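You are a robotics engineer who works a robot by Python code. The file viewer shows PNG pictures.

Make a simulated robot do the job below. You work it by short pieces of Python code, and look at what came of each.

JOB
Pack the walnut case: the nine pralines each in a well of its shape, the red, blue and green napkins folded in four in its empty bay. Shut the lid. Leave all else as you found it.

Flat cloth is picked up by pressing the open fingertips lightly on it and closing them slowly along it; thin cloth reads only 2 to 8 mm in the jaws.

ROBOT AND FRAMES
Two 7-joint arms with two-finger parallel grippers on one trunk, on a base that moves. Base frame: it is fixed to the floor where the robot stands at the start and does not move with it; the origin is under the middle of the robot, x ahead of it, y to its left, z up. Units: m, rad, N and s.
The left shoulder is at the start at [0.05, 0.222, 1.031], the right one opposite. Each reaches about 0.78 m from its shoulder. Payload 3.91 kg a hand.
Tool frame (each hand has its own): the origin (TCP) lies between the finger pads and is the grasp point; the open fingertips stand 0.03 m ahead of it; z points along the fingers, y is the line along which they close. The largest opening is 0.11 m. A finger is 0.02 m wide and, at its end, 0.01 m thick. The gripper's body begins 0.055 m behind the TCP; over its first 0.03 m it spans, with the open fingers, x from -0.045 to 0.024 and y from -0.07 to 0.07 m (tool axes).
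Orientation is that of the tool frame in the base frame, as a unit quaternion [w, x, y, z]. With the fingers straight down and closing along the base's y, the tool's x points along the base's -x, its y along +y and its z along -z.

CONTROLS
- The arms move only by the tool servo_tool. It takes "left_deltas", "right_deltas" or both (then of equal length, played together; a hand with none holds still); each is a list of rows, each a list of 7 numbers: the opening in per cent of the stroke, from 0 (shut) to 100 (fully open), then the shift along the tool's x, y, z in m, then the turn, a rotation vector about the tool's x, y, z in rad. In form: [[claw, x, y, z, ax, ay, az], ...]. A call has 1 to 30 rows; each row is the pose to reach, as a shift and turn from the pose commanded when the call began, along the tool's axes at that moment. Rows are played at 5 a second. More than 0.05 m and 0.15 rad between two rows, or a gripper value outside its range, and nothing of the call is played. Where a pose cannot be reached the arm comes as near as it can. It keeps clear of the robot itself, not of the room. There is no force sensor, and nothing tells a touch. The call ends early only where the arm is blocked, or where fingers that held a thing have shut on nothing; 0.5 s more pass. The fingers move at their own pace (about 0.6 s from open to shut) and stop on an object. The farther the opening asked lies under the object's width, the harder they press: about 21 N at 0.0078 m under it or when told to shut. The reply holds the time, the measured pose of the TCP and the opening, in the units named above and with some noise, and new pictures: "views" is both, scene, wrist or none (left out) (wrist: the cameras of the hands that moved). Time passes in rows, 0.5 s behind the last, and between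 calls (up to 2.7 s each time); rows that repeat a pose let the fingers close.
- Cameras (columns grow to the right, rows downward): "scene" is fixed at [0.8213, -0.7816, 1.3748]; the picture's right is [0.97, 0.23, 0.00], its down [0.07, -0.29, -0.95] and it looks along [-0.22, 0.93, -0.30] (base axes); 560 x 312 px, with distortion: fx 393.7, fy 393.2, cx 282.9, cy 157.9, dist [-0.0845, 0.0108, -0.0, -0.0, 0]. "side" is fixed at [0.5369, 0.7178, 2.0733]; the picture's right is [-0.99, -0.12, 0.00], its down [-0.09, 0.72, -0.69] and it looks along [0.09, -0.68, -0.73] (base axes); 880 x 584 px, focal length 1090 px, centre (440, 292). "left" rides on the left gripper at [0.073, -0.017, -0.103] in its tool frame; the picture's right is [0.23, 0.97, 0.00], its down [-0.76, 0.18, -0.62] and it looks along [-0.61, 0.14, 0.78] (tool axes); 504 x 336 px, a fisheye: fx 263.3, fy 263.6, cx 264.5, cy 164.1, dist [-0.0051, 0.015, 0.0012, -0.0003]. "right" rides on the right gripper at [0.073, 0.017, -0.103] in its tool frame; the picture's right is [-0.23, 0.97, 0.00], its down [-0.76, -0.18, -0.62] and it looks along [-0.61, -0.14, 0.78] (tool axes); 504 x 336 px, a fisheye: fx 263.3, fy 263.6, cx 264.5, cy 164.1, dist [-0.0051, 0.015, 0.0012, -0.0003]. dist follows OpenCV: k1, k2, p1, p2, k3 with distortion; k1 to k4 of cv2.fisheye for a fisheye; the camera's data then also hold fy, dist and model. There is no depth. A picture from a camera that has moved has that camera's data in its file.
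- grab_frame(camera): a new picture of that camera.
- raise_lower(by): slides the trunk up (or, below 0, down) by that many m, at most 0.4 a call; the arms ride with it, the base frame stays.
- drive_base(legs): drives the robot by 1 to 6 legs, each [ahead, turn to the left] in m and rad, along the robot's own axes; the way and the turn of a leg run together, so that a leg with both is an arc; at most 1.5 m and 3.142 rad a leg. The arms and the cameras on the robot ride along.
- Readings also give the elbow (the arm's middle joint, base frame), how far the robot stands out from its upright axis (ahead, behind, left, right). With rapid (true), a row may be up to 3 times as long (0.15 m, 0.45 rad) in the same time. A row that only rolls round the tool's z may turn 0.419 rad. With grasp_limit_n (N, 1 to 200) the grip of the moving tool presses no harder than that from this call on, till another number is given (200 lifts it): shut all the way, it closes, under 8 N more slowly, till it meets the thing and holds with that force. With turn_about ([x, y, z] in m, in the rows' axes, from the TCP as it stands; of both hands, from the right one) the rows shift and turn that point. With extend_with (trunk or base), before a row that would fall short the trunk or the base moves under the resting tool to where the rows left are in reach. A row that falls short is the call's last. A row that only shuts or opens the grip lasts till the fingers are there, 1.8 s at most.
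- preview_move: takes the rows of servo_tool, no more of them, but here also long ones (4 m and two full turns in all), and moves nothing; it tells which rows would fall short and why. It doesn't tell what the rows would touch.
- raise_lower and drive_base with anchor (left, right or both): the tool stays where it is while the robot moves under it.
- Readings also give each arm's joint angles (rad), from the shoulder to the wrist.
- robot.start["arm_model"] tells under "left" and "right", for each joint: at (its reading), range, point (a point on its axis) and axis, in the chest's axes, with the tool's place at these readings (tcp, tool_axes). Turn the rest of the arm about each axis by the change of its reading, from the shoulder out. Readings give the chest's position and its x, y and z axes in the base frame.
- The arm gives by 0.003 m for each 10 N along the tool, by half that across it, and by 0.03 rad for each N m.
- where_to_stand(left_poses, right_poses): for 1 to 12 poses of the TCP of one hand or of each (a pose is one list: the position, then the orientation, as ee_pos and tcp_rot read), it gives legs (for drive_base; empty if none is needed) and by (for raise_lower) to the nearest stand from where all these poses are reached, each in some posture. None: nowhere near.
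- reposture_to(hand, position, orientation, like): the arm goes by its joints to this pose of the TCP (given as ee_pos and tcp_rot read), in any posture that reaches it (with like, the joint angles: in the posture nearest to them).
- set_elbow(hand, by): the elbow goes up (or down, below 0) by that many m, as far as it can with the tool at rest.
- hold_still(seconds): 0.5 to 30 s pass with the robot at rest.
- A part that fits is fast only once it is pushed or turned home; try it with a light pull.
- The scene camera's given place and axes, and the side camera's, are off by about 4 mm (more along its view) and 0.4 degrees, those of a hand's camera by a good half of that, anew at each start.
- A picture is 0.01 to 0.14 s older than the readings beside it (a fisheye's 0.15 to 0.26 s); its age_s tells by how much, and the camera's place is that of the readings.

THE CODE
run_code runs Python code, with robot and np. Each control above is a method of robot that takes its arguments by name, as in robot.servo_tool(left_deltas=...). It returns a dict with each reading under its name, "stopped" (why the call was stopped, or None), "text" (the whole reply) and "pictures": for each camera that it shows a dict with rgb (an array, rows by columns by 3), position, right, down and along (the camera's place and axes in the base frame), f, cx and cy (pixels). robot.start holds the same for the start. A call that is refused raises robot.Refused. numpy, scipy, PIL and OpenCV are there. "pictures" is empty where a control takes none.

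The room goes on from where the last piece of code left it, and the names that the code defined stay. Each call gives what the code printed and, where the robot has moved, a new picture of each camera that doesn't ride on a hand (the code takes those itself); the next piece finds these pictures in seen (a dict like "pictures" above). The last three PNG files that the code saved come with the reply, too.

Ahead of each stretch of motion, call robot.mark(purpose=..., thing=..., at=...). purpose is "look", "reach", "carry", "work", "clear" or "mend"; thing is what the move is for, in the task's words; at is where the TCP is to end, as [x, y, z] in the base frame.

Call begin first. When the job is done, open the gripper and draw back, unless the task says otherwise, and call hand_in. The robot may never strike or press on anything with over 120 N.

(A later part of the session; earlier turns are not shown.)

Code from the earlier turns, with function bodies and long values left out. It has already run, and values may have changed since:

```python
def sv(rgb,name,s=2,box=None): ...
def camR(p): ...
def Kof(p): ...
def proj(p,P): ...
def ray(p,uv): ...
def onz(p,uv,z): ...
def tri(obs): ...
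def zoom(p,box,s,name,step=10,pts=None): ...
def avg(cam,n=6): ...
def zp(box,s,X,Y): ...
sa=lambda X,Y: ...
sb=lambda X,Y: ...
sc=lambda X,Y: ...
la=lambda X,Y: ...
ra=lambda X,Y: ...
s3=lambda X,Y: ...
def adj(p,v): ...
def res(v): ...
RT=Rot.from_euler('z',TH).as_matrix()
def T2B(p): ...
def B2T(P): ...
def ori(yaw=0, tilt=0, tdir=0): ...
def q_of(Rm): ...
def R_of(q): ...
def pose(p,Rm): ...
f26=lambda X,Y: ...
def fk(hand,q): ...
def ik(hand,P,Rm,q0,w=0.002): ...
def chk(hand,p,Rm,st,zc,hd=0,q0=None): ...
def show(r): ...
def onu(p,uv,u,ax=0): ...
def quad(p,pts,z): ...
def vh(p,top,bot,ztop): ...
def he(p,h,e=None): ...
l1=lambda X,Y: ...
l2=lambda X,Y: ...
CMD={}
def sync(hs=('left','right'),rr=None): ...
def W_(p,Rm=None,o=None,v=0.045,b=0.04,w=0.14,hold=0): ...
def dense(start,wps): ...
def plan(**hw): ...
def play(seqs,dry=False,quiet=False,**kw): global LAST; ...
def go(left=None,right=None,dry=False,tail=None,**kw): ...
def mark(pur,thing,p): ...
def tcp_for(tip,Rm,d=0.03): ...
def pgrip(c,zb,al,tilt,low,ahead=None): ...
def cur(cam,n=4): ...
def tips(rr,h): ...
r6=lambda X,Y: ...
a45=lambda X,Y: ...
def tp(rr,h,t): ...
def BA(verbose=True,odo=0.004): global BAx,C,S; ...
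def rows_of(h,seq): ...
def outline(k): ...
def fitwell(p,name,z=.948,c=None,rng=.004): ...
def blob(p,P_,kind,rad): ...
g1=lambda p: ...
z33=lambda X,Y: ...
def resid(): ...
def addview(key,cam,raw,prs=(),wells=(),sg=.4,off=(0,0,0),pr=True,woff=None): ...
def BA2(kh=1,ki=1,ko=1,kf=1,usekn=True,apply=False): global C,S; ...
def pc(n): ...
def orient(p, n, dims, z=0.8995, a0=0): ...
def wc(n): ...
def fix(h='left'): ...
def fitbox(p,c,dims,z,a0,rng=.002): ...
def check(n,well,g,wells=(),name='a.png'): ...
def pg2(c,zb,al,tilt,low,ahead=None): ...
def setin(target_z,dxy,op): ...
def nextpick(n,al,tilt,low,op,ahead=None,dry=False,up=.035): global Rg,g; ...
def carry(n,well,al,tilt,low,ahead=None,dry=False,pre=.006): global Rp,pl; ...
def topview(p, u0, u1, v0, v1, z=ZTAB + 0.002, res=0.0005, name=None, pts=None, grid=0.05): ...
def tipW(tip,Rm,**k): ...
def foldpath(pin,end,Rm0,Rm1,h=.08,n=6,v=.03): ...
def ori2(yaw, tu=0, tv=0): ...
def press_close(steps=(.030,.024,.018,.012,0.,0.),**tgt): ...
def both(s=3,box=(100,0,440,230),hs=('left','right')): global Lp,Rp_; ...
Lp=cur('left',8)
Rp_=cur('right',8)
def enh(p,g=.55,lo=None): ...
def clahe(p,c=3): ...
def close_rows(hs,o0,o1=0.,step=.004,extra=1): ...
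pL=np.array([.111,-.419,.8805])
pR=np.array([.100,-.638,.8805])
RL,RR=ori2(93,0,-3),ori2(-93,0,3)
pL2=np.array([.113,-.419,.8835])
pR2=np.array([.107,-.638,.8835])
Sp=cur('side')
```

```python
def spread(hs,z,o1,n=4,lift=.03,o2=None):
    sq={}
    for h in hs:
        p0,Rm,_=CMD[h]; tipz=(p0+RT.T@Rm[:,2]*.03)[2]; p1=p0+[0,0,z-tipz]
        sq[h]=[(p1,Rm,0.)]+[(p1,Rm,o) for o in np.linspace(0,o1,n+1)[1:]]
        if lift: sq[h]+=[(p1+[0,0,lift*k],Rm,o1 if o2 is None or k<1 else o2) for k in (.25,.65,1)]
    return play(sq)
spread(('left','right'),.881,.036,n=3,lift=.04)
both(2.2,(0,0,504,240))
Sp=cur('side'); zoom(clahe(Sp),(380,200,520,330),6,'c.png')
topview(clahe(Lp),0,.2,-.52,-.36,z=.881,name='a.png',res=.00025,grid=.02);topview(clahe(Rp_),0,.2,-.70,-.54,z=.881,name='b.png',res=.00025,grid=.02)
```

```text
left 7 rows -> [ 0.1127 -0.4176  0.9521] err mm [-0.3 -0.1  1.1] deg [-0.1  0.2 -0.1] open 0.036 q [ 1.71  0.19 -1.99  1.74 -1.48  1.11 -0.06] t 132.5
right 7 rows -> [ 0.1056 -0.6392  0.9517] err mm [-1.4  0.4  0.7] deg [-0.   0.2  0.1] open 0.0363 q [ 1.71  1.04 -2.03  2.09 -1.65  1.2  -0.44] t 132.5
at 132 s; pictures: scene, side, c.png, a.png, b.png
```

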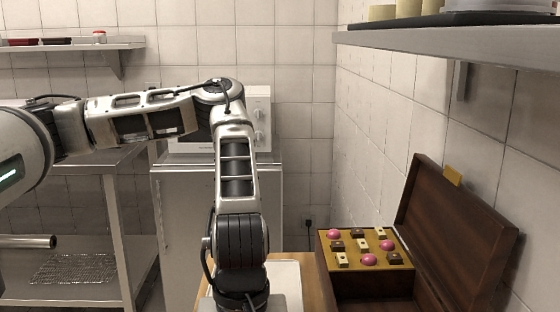

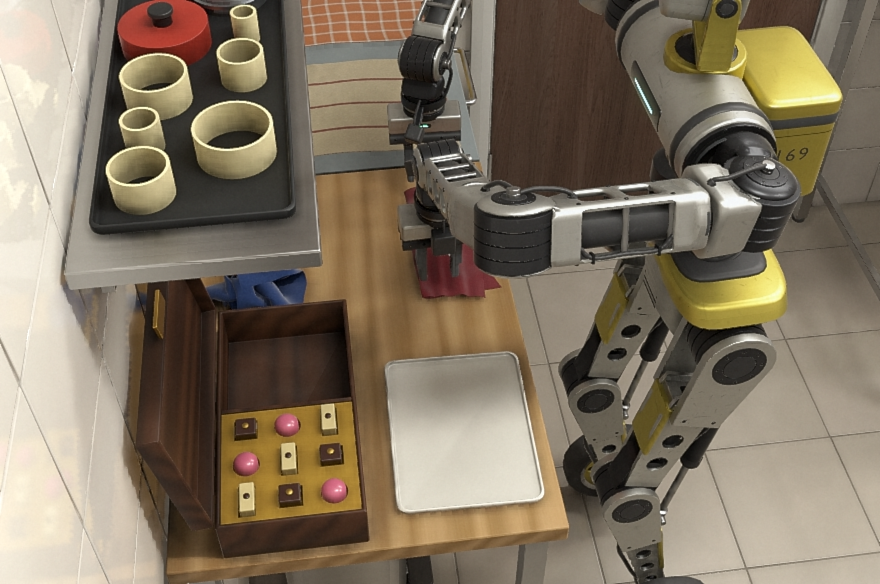

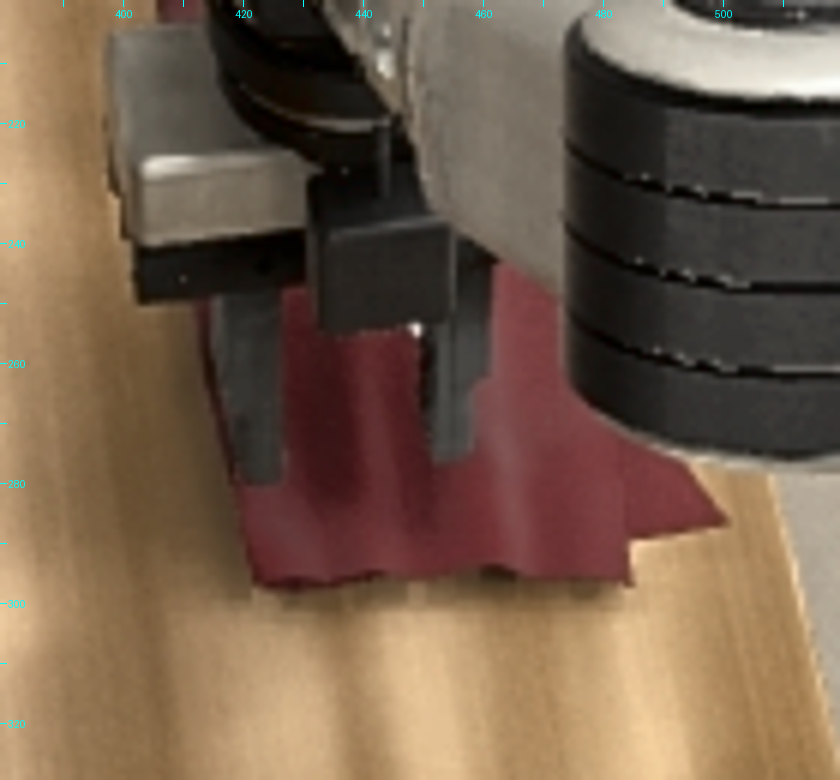

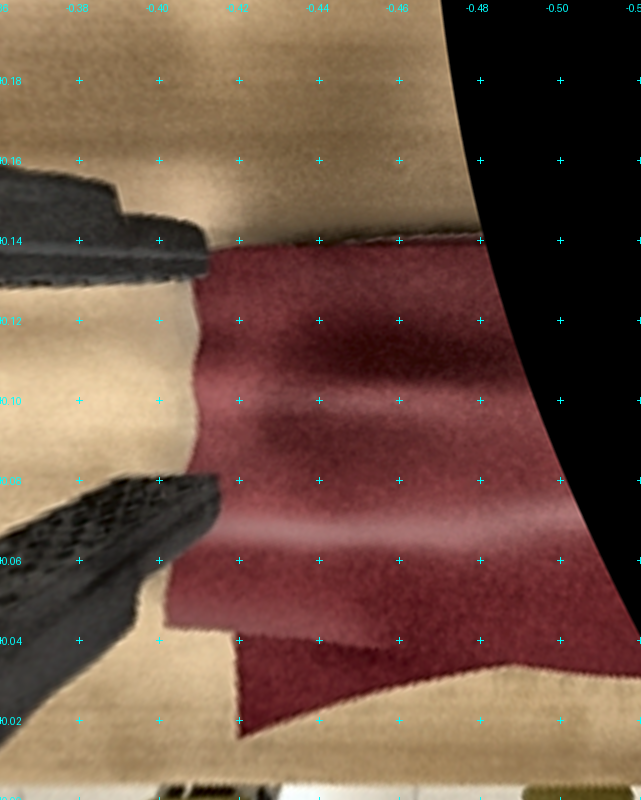

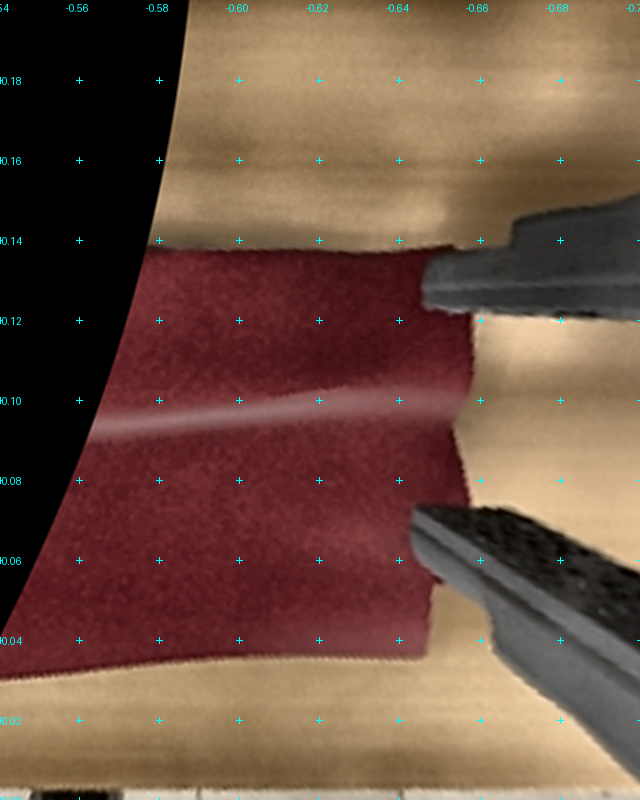

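```python
mark('clear','red napkin',[.12,-.38,1.04])
go(left=[W_([.12,-.38,1.04],ori2(93,0,-12),v=.03)],right=[W_([.12,-.68,1.04],ori2(-93,0,12),v=.03)],tail=[.036])
Lp=cur('left',6); Rp_=cur('right',6); Sp=cur('side',6)
zoom(clahe(Sp),(380,160,520,320),6,'c.png')
zoom(clahe(Lp),(150,0,400,200),4.5,'a.png'); zoom(clahe(Rp_),(130,0,380,200),4.5,'b.png')
```

```text
left 6 rows -> [ 0.1198 -0.3799  1.0416] err mm [-0.2  0.1  1.6] deg [-0.2 -0.1 -0.2] open 0.036 q [ 1.83  0.47 -1.85  1.89 -1.35  1.14 -0.2 ] t 134.0
right 6 rows -> [ 0.1192 -0.6796  1.0407] err mm [-0.8  0.4  0.7] deg [0.1 0.2 0.1] open 0.0363 q [ 1.88  1.25 -1.91  2.04 -1.36  1.34 -0.74] t 134.0
at 134 s; pictures: scene, side, c.png, a.png, b.png
```

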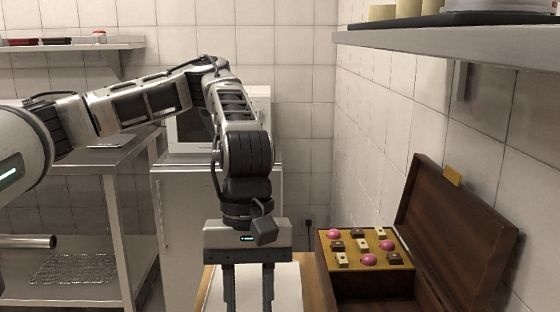

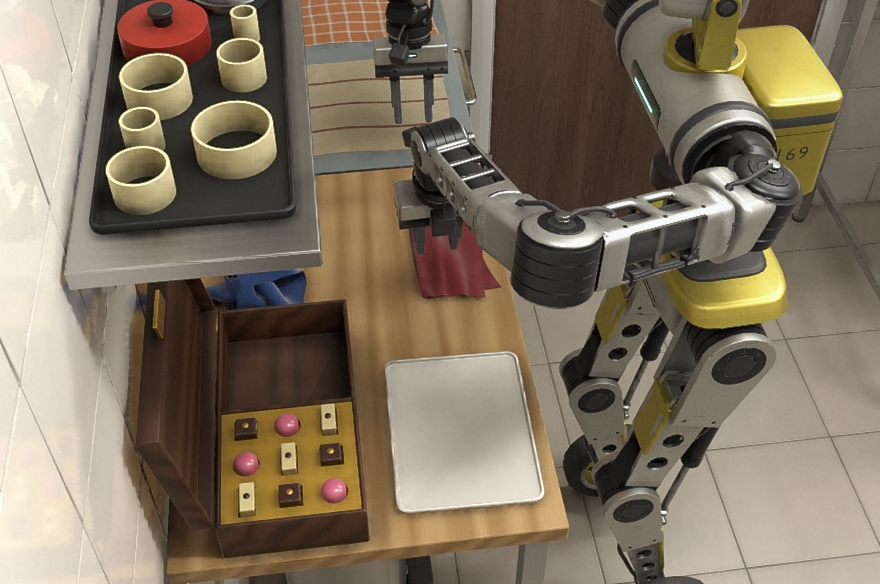

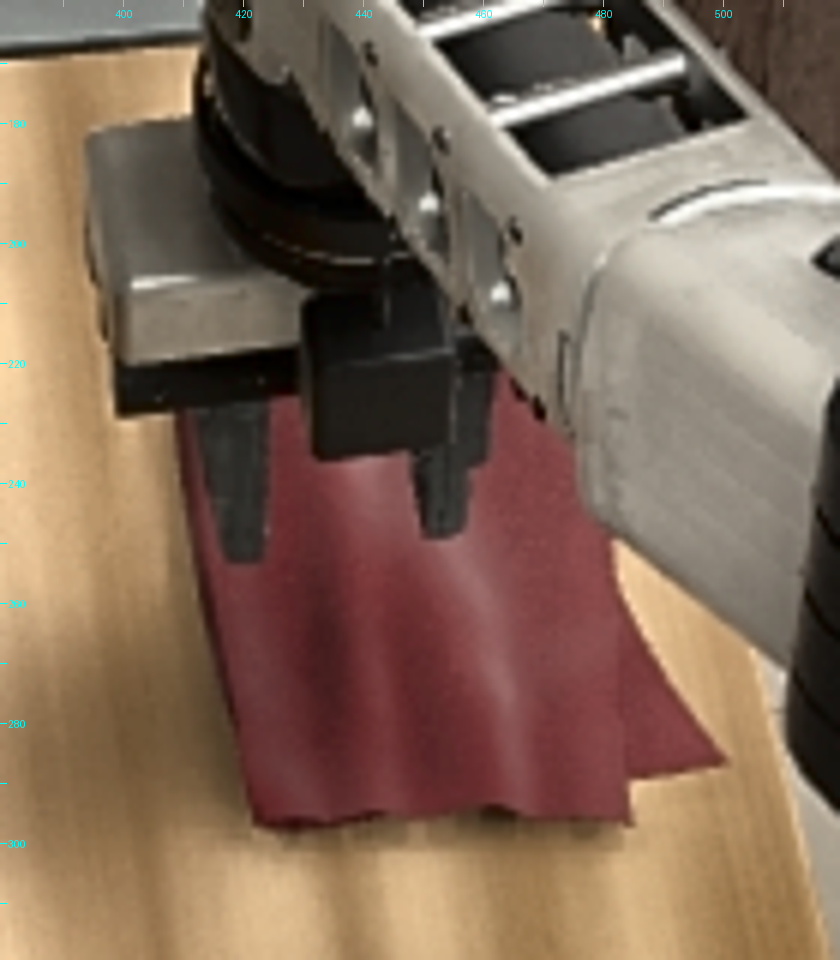

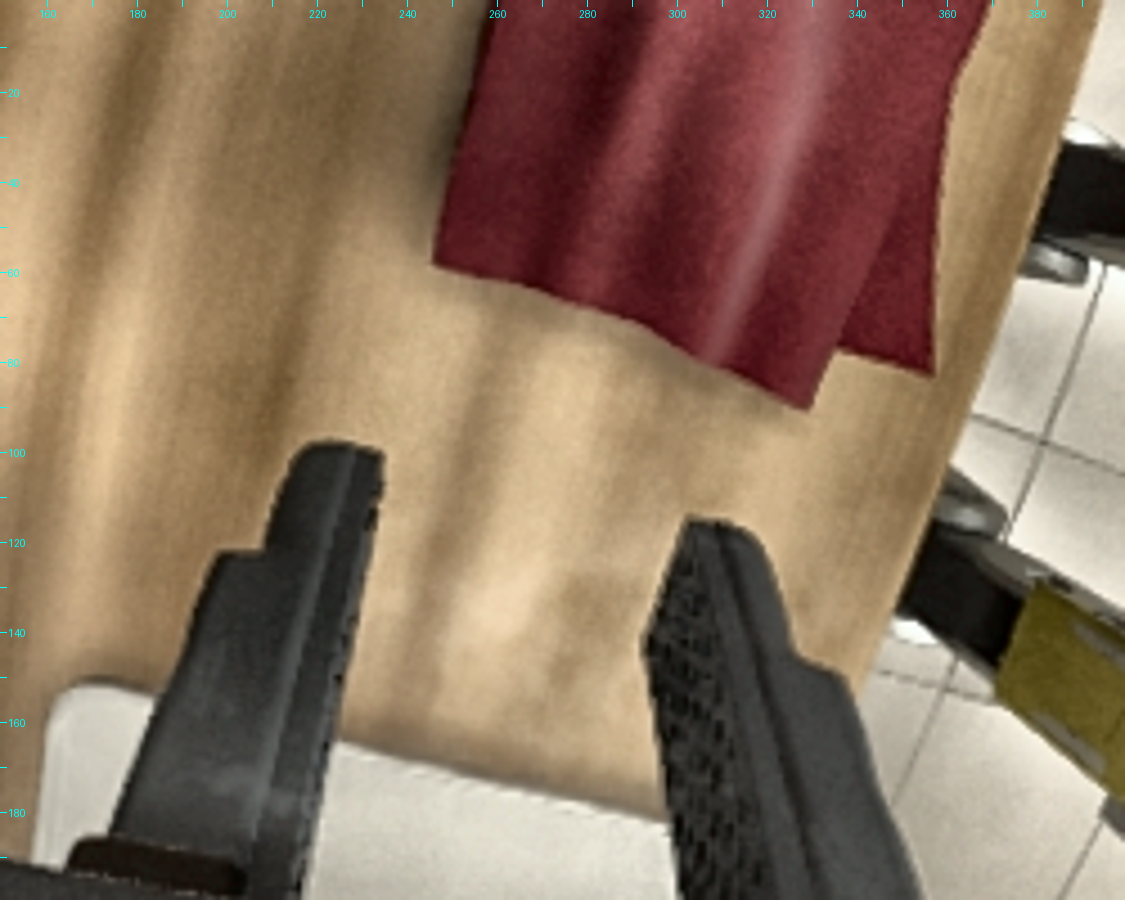

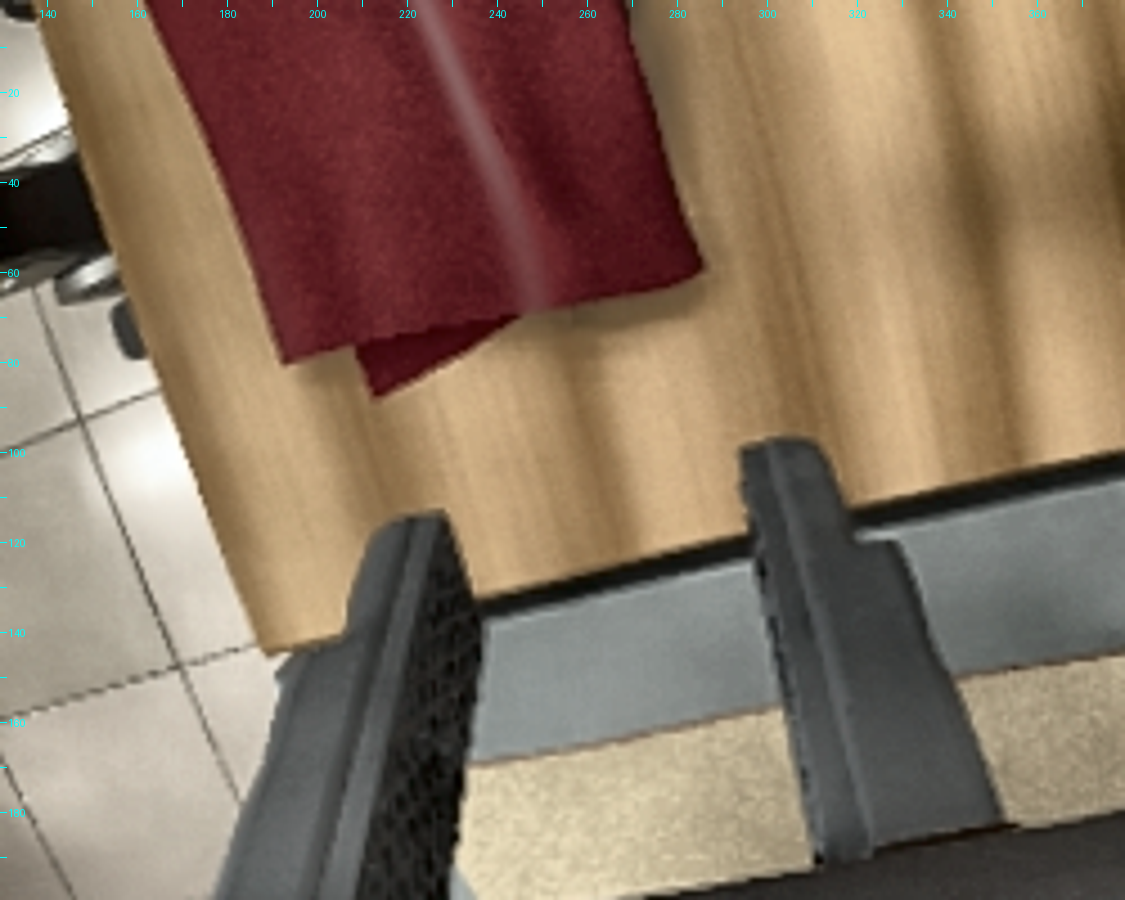

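```python
def sweep_close(spec,n=7,extra=2):
    # spec: hand -> direction (table frame) in which the hand moves, so that the finger on that side stays put
    sq={}
    for h,d in spec.items():
        p0,Rm,o0=CMD[h]; d=np.array(d,float)
        sq[h]=[(p0+d*(o0-o)/2,Rm,o) for o in np.linspace(o0,0,n+1)[1:]]; sq[h]+=[sq[h][-1]]*(extra-1)
    return play(sq)
RL,RR=ori2(92,-3,-2),ori2(-92,-3,2)
pL=np.array([.138-.012,-.422,.8790]); pR=np.array([.139-.012,-.640,.8790])
mark('mend','red napkin',tcp_for(pL,RL))
go(left=[tipW(pL+[0,0,.03],RL,o=.034,v=.035,b=.015),tipW(pL,RL,v=.01)],right=[tipW(pR+[0,0,.03],RR,o=.034,v=.035,b=.015),tipW(pR,RR,v=.01)])
sweep_close({'left':(-1,0,0),'right':(-1,0,0)})
both(2.2,(0,0,504,240))
Sp=cur('side'); zoom(clahe(Sp),(380,200,520,330),6,'c.png')
```

```text
left 8 rows -> [ 0.1271 -0.4209  0.9116] err mm [-0.5  0.   2.7] deg [-0.1 -0.2 -0. ] open 0.0359 q [ 1.62  0.14 -2.02  1.58 -1.46  1.1  -0.18] t 135.9
right 8 rows -> [ 0.1278 -0.6401  0.9119] err mm [-0.7  0.9  3. ] deg [ 0.1 -0.  -0.1] open 0.0332 q [ 1.65  0.93 -2.08  1.92 -1.62  1.13 -0.53] t 135.9
left 8 rows -> [ 0.1098 -0.4214  0.9117] err mm [-0.8 -0.5  2.8] deg [-0.3  0.   0.1] open 0.0093 q [ 1.63  0.15 -2.03  1.65 -1.48  1.09 -0.11] t 137.7
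right 8 rows -> [ 0.1125 -0.6398  0.9129] err mm [0.9 1.2 4. ] deg [ 0.3 -0.1  0.1] open 0.0079 q [ 1.65  0.96 -2.08  1.98 -1.65  1.14 -0.49] t 137.7
at 138 s; pictures: scene, side, a.png, b.png, c.png
```

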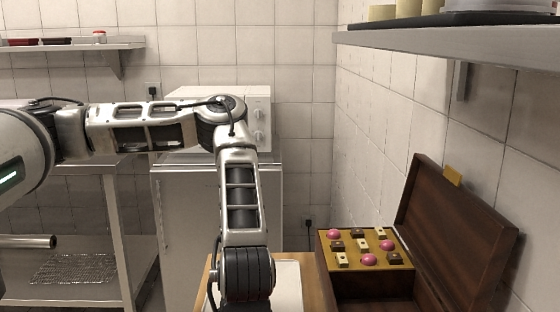

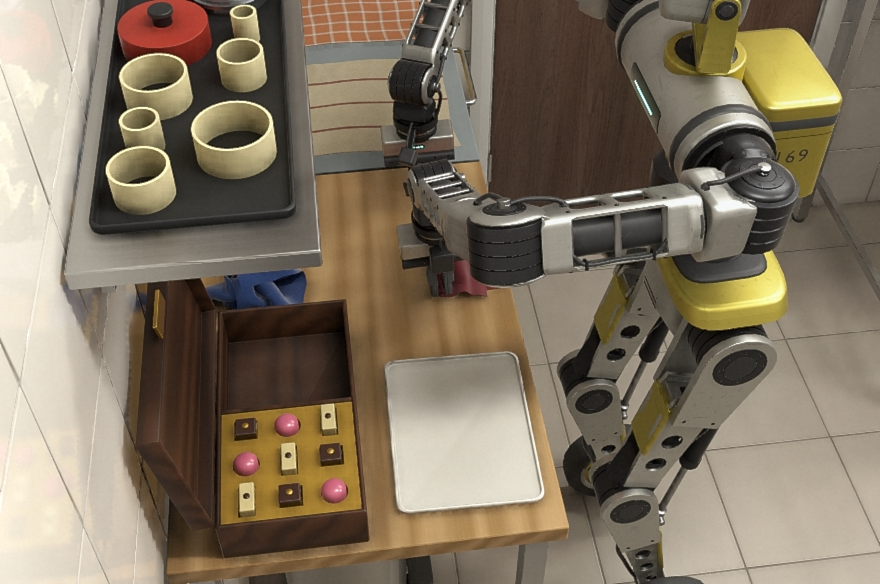

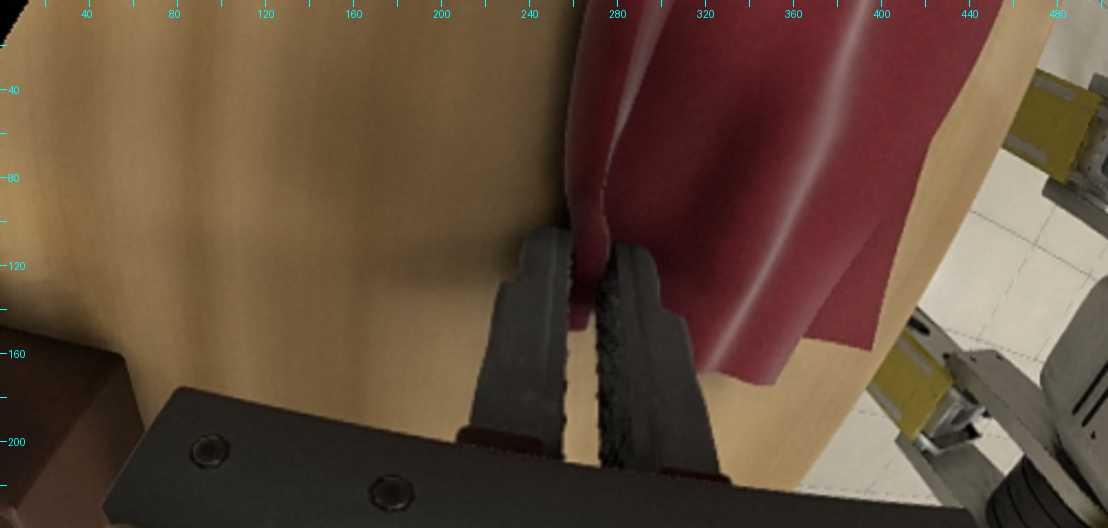

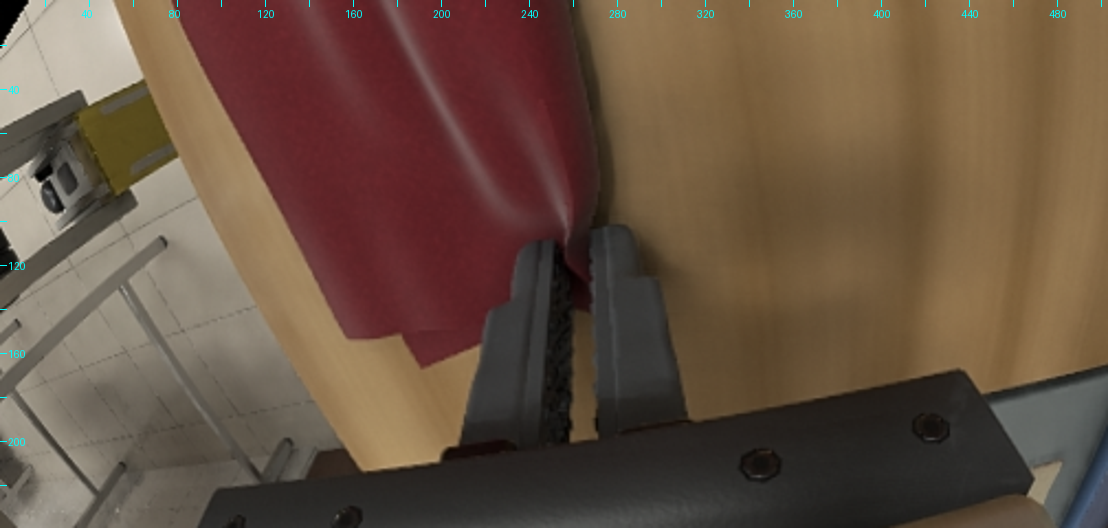

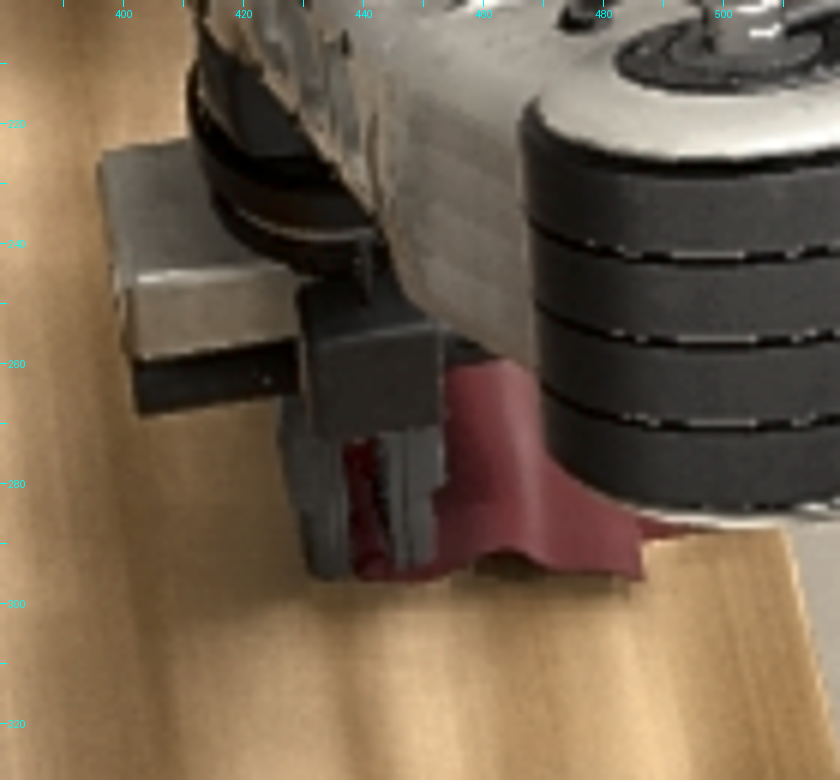

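```python
play({h:[CMD[h]] for h in ('left','right')})
go(left=[tipW([.105,-.421,.90],RL,v=.008,b=.01),tipW([.09,-.420,1.005],ori2(92,0,-2),v=.025)],right=[tipW([.107,-.640,.90],RR,v=.008,b=.01),tipW([.09,-.641,1.005],ori2(-92,0,2),v=.025)])
both(2.2,(0,0,504,240))
Sp=cur('side'); zoom(clahe(Sp),(380,170,520,330),6,'c.png')
```

```text
left 1 rows -> [ 0.1098 -0.4214  0.9117] err mm [-0.8 -0.5  2.8] deg [-0.3  0.   0.1] open 0.0093 q [ 1.63  0.15 -2.03  1.65 -1.48  1.09 -0.11] t 138.0
right 1 rows -> [ 0.1125 -0.6398  0.9129] err mm [0.9 1.2 4. ] deg [ 0.3 -0.1  0.1] open 0.0078 q [ 1.65  0.96 -2.08  1.98 -1.65  1.14 -0.49] t 138.0
left 9 rows -> [ 0.0893 -0.4187  1.0365] err mm [-0.7  0.2  1.5] deg [ 0.1  0.2 -0.2] open 0.0087 q [ 1.89  0.23 -1.88  1.85 -1.32  1.24 -0.04] t 140.3
right 9 rows -> [ 0.0894 -0.6416  1.0356] err mm [-0.6  0.4  0.6] deg [0.1 0.  0. ] open 0.0025 q [ 1.92  1.11 -1.95  2.2  -1.47  1.4  -0.45] t 140.3
at 141 s; pictures: scene, side, a.png, b.png, c.png
```

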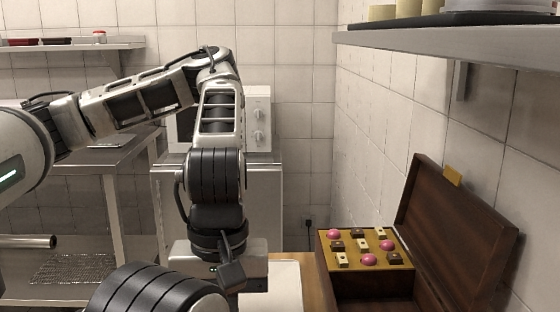

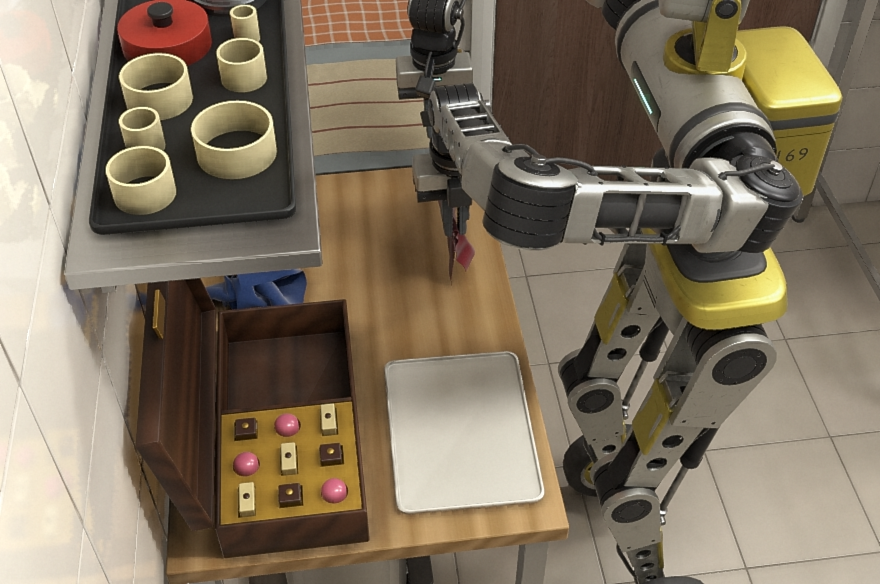

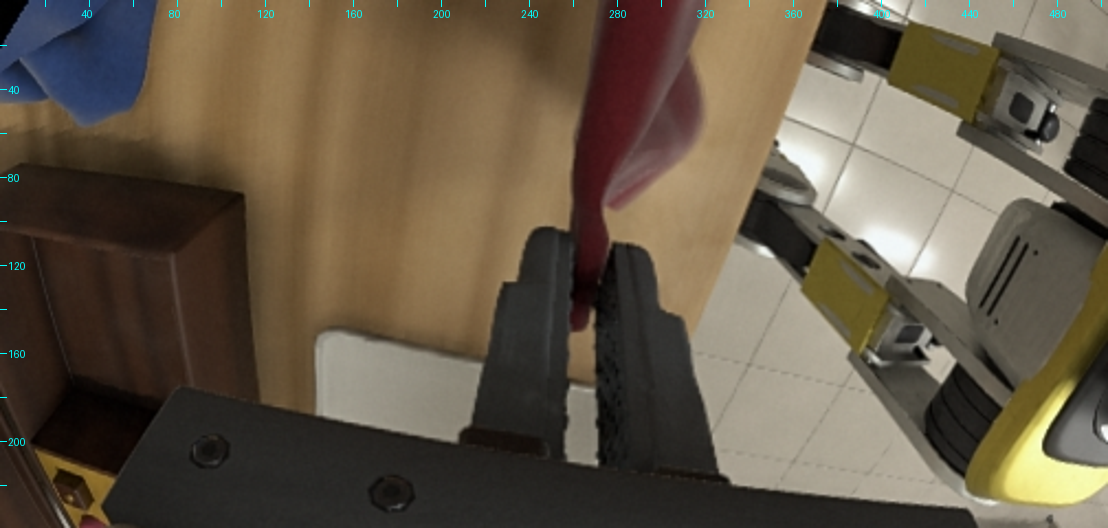

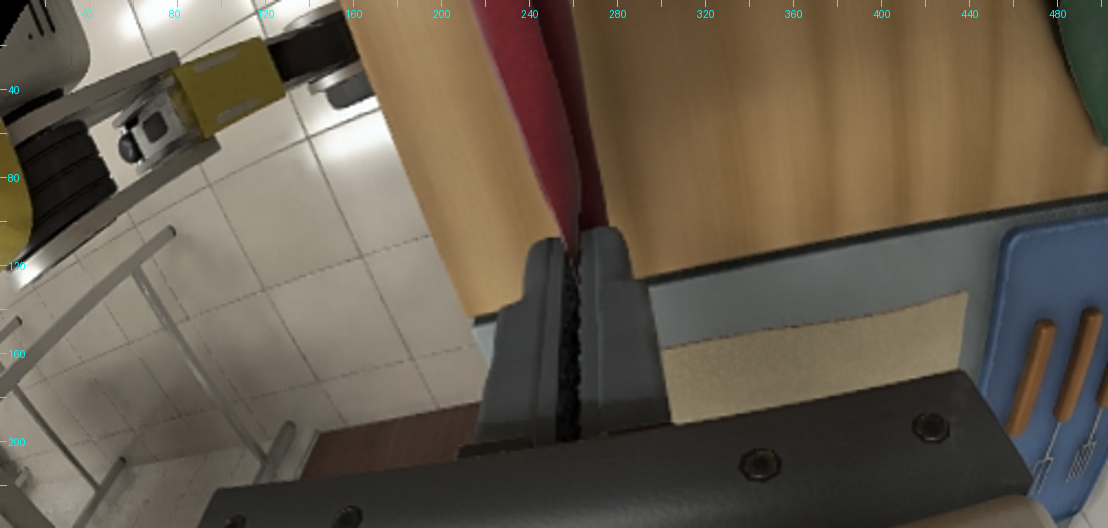

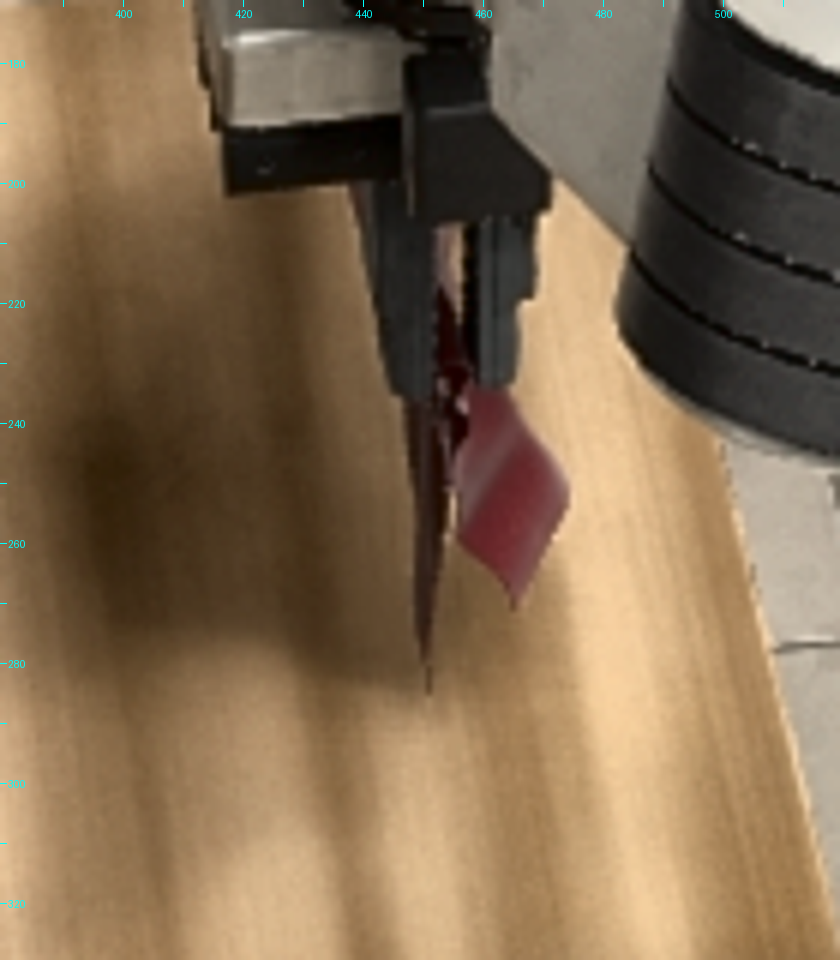

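```python
RL,RR=ori2(92,0,-2),ori2(-92,0,2); RL1,RR1=ori2(92,-8,-6),ori2(-92,-8,2)
wl=[tipW([.095,-.419,.972],RL,v=.02,b=.02),tipW([.16,-.419,.912],RL,v=.02,b=.03),tipW([.222,-.419,.890],RL1,v=.015)]
wr=[tipW([.095,-.642,.972],RR,v=.02,b=.02),tipW([.16,-.642,.912],RR,v=.02,b=.03),tipW([.222,-.642,.890],RR1,v=.015)]
go(left=wl,right=wr,dry=True)
go(left=wl,right=wr)
both(2.2,(0,0,504,240))
Sp=cur('side'); zoom(clahe(Sp),(320,170,500,330),5,'c.png')
```

```text
12 rows; every row is in reach
left 12 rows -> [ 0.2246 -0.4163  0.9202] err mm [-1.5 -0.4  0.7] deg [-0.2  0.  -0.3] open 0.0088 q [ 1.5   0.05 -1.9   1.02 -1.27  1.25 -0.67] t 144.3
right 12 rows -> [ 0.2249 -0.642   0.9211] err mm [-1.3  1.   1.4] deg [ 0.1 -0.2  0.1] open 0.0025 q [ 1.58  0.69 -1.98  1.39 -1.36  1.26 -0.87] t 144.3
at 144 s; pictures: scene, side, a.png, b.png, c.png
```

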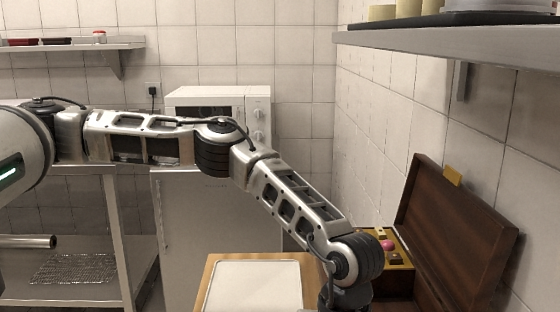

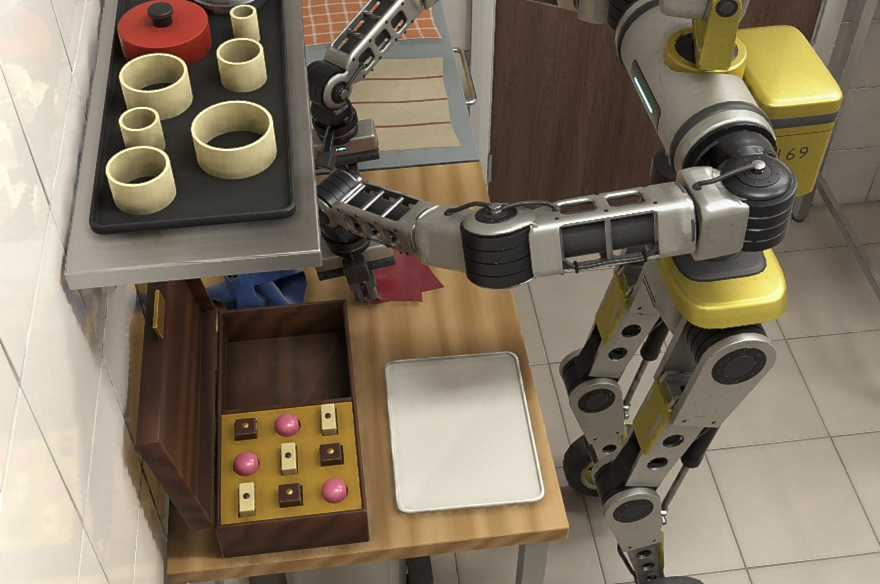

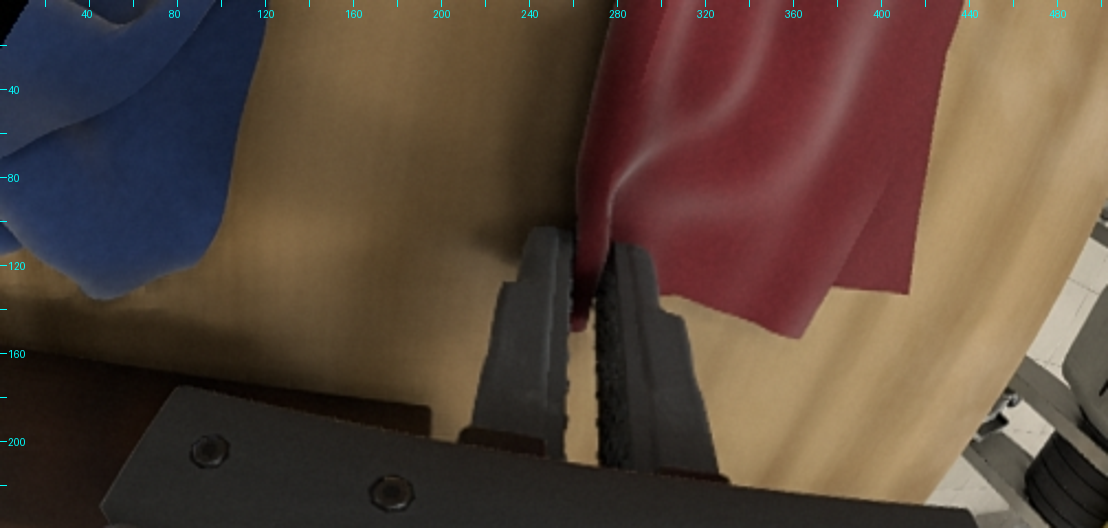

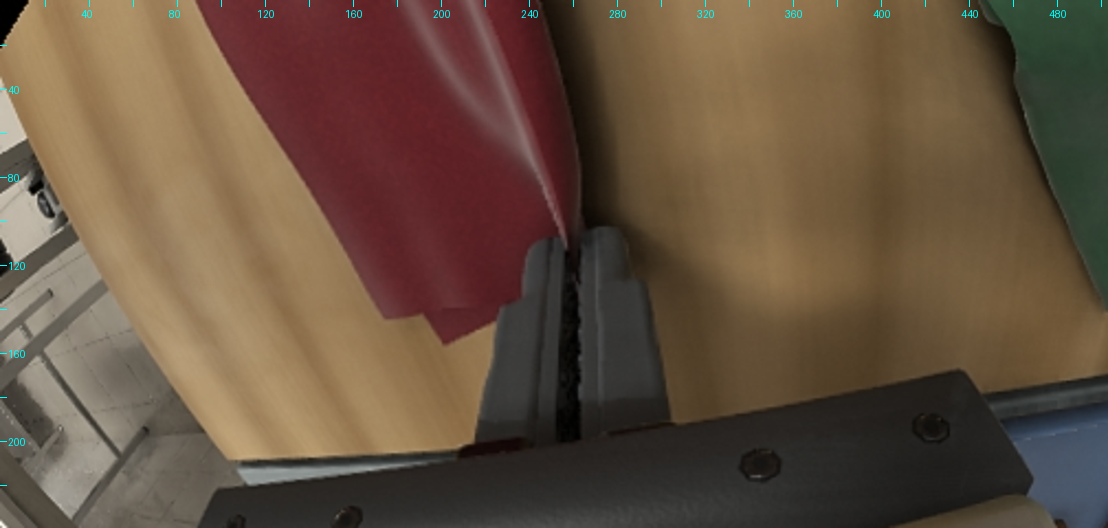

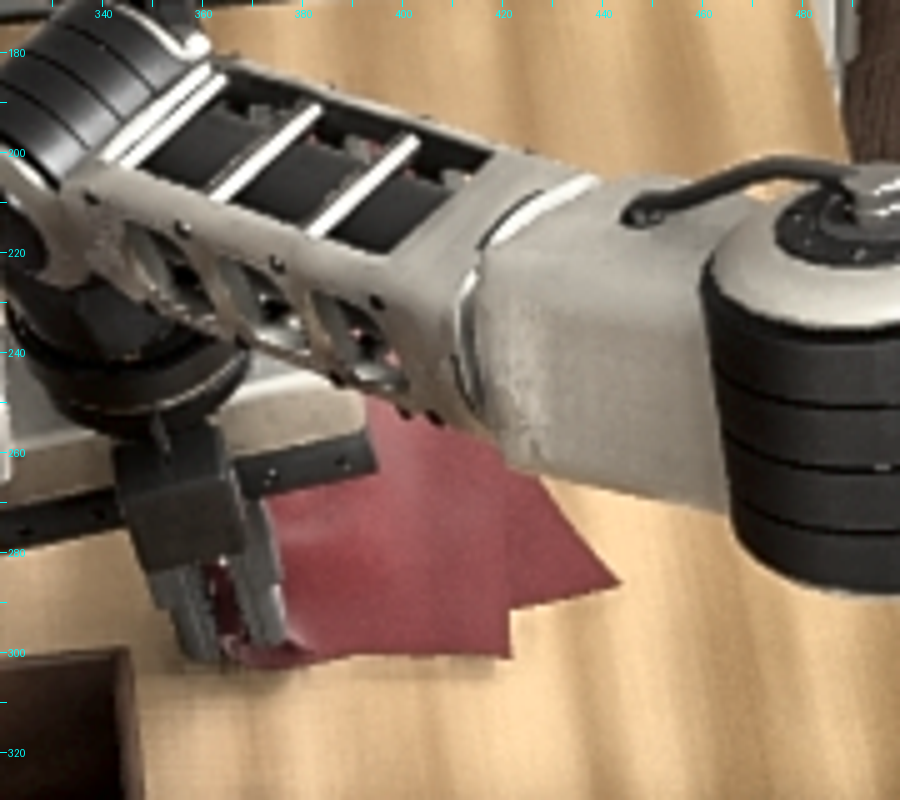

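```python
mark('clear','red napkin',[.2,-.40,1.04])
cl,cr=CMD['left'][0],CMD['right'][0]
go(left=[W_(cl+[.012,0,.002],o=.034,v=.004,b=0),W_(cl+[.025,0,.02],o=.045,v=.012,b=.01),W_([.20,-.46,1.06],ori2(150,0,0),o=.06,v=.04)],
   right=[W_(cr+[.012,0,.002],o=.034,v=.004,b=0),W_(cr+[.025,0,.02],o=.045,v=.012,b=.01),W_([.17,-.70,1.09],ori2(-120,0,15),o=.06,v=.04)],tail=[.06])
Lp=cur('left',6); Rp_=cur('right',6); Sp=cur('side',6)
zoom(clahe(Sp),(320,160,500,320),5,'c.png')
topview(clahe(Lp),0.05,.30,-.70,-.36,z=.881,name='a.png',res=.0003,grid=.02);topview(clahe(Rp_),0.05,.30,-.70,-.36,z=.881,name='b.png',res=.0003,grid=.02)
```

```text
left 15 rows -> [ 0.1992 -0.46    1.0609] err mm [-0.8  0.   0.9] deg [ 0.   0.1 -0. ] open 0.0598 q [ 1.88 -0.03 -1.92  1.22 -1.15  1.36  0.59] t 147.9
right 15 rows -> [ 0.1691 -0.6991  1.0907] err mm [-0.9  0.9  0.7] deg [0.  0.1 0.2] open 0.0605 q [ 1.94  1.17 -1.87  1.78 -1.21  1.44 -0.43] t 147.9
at 148 s; pictures: scene, side, c.png, a.png, b.png
```

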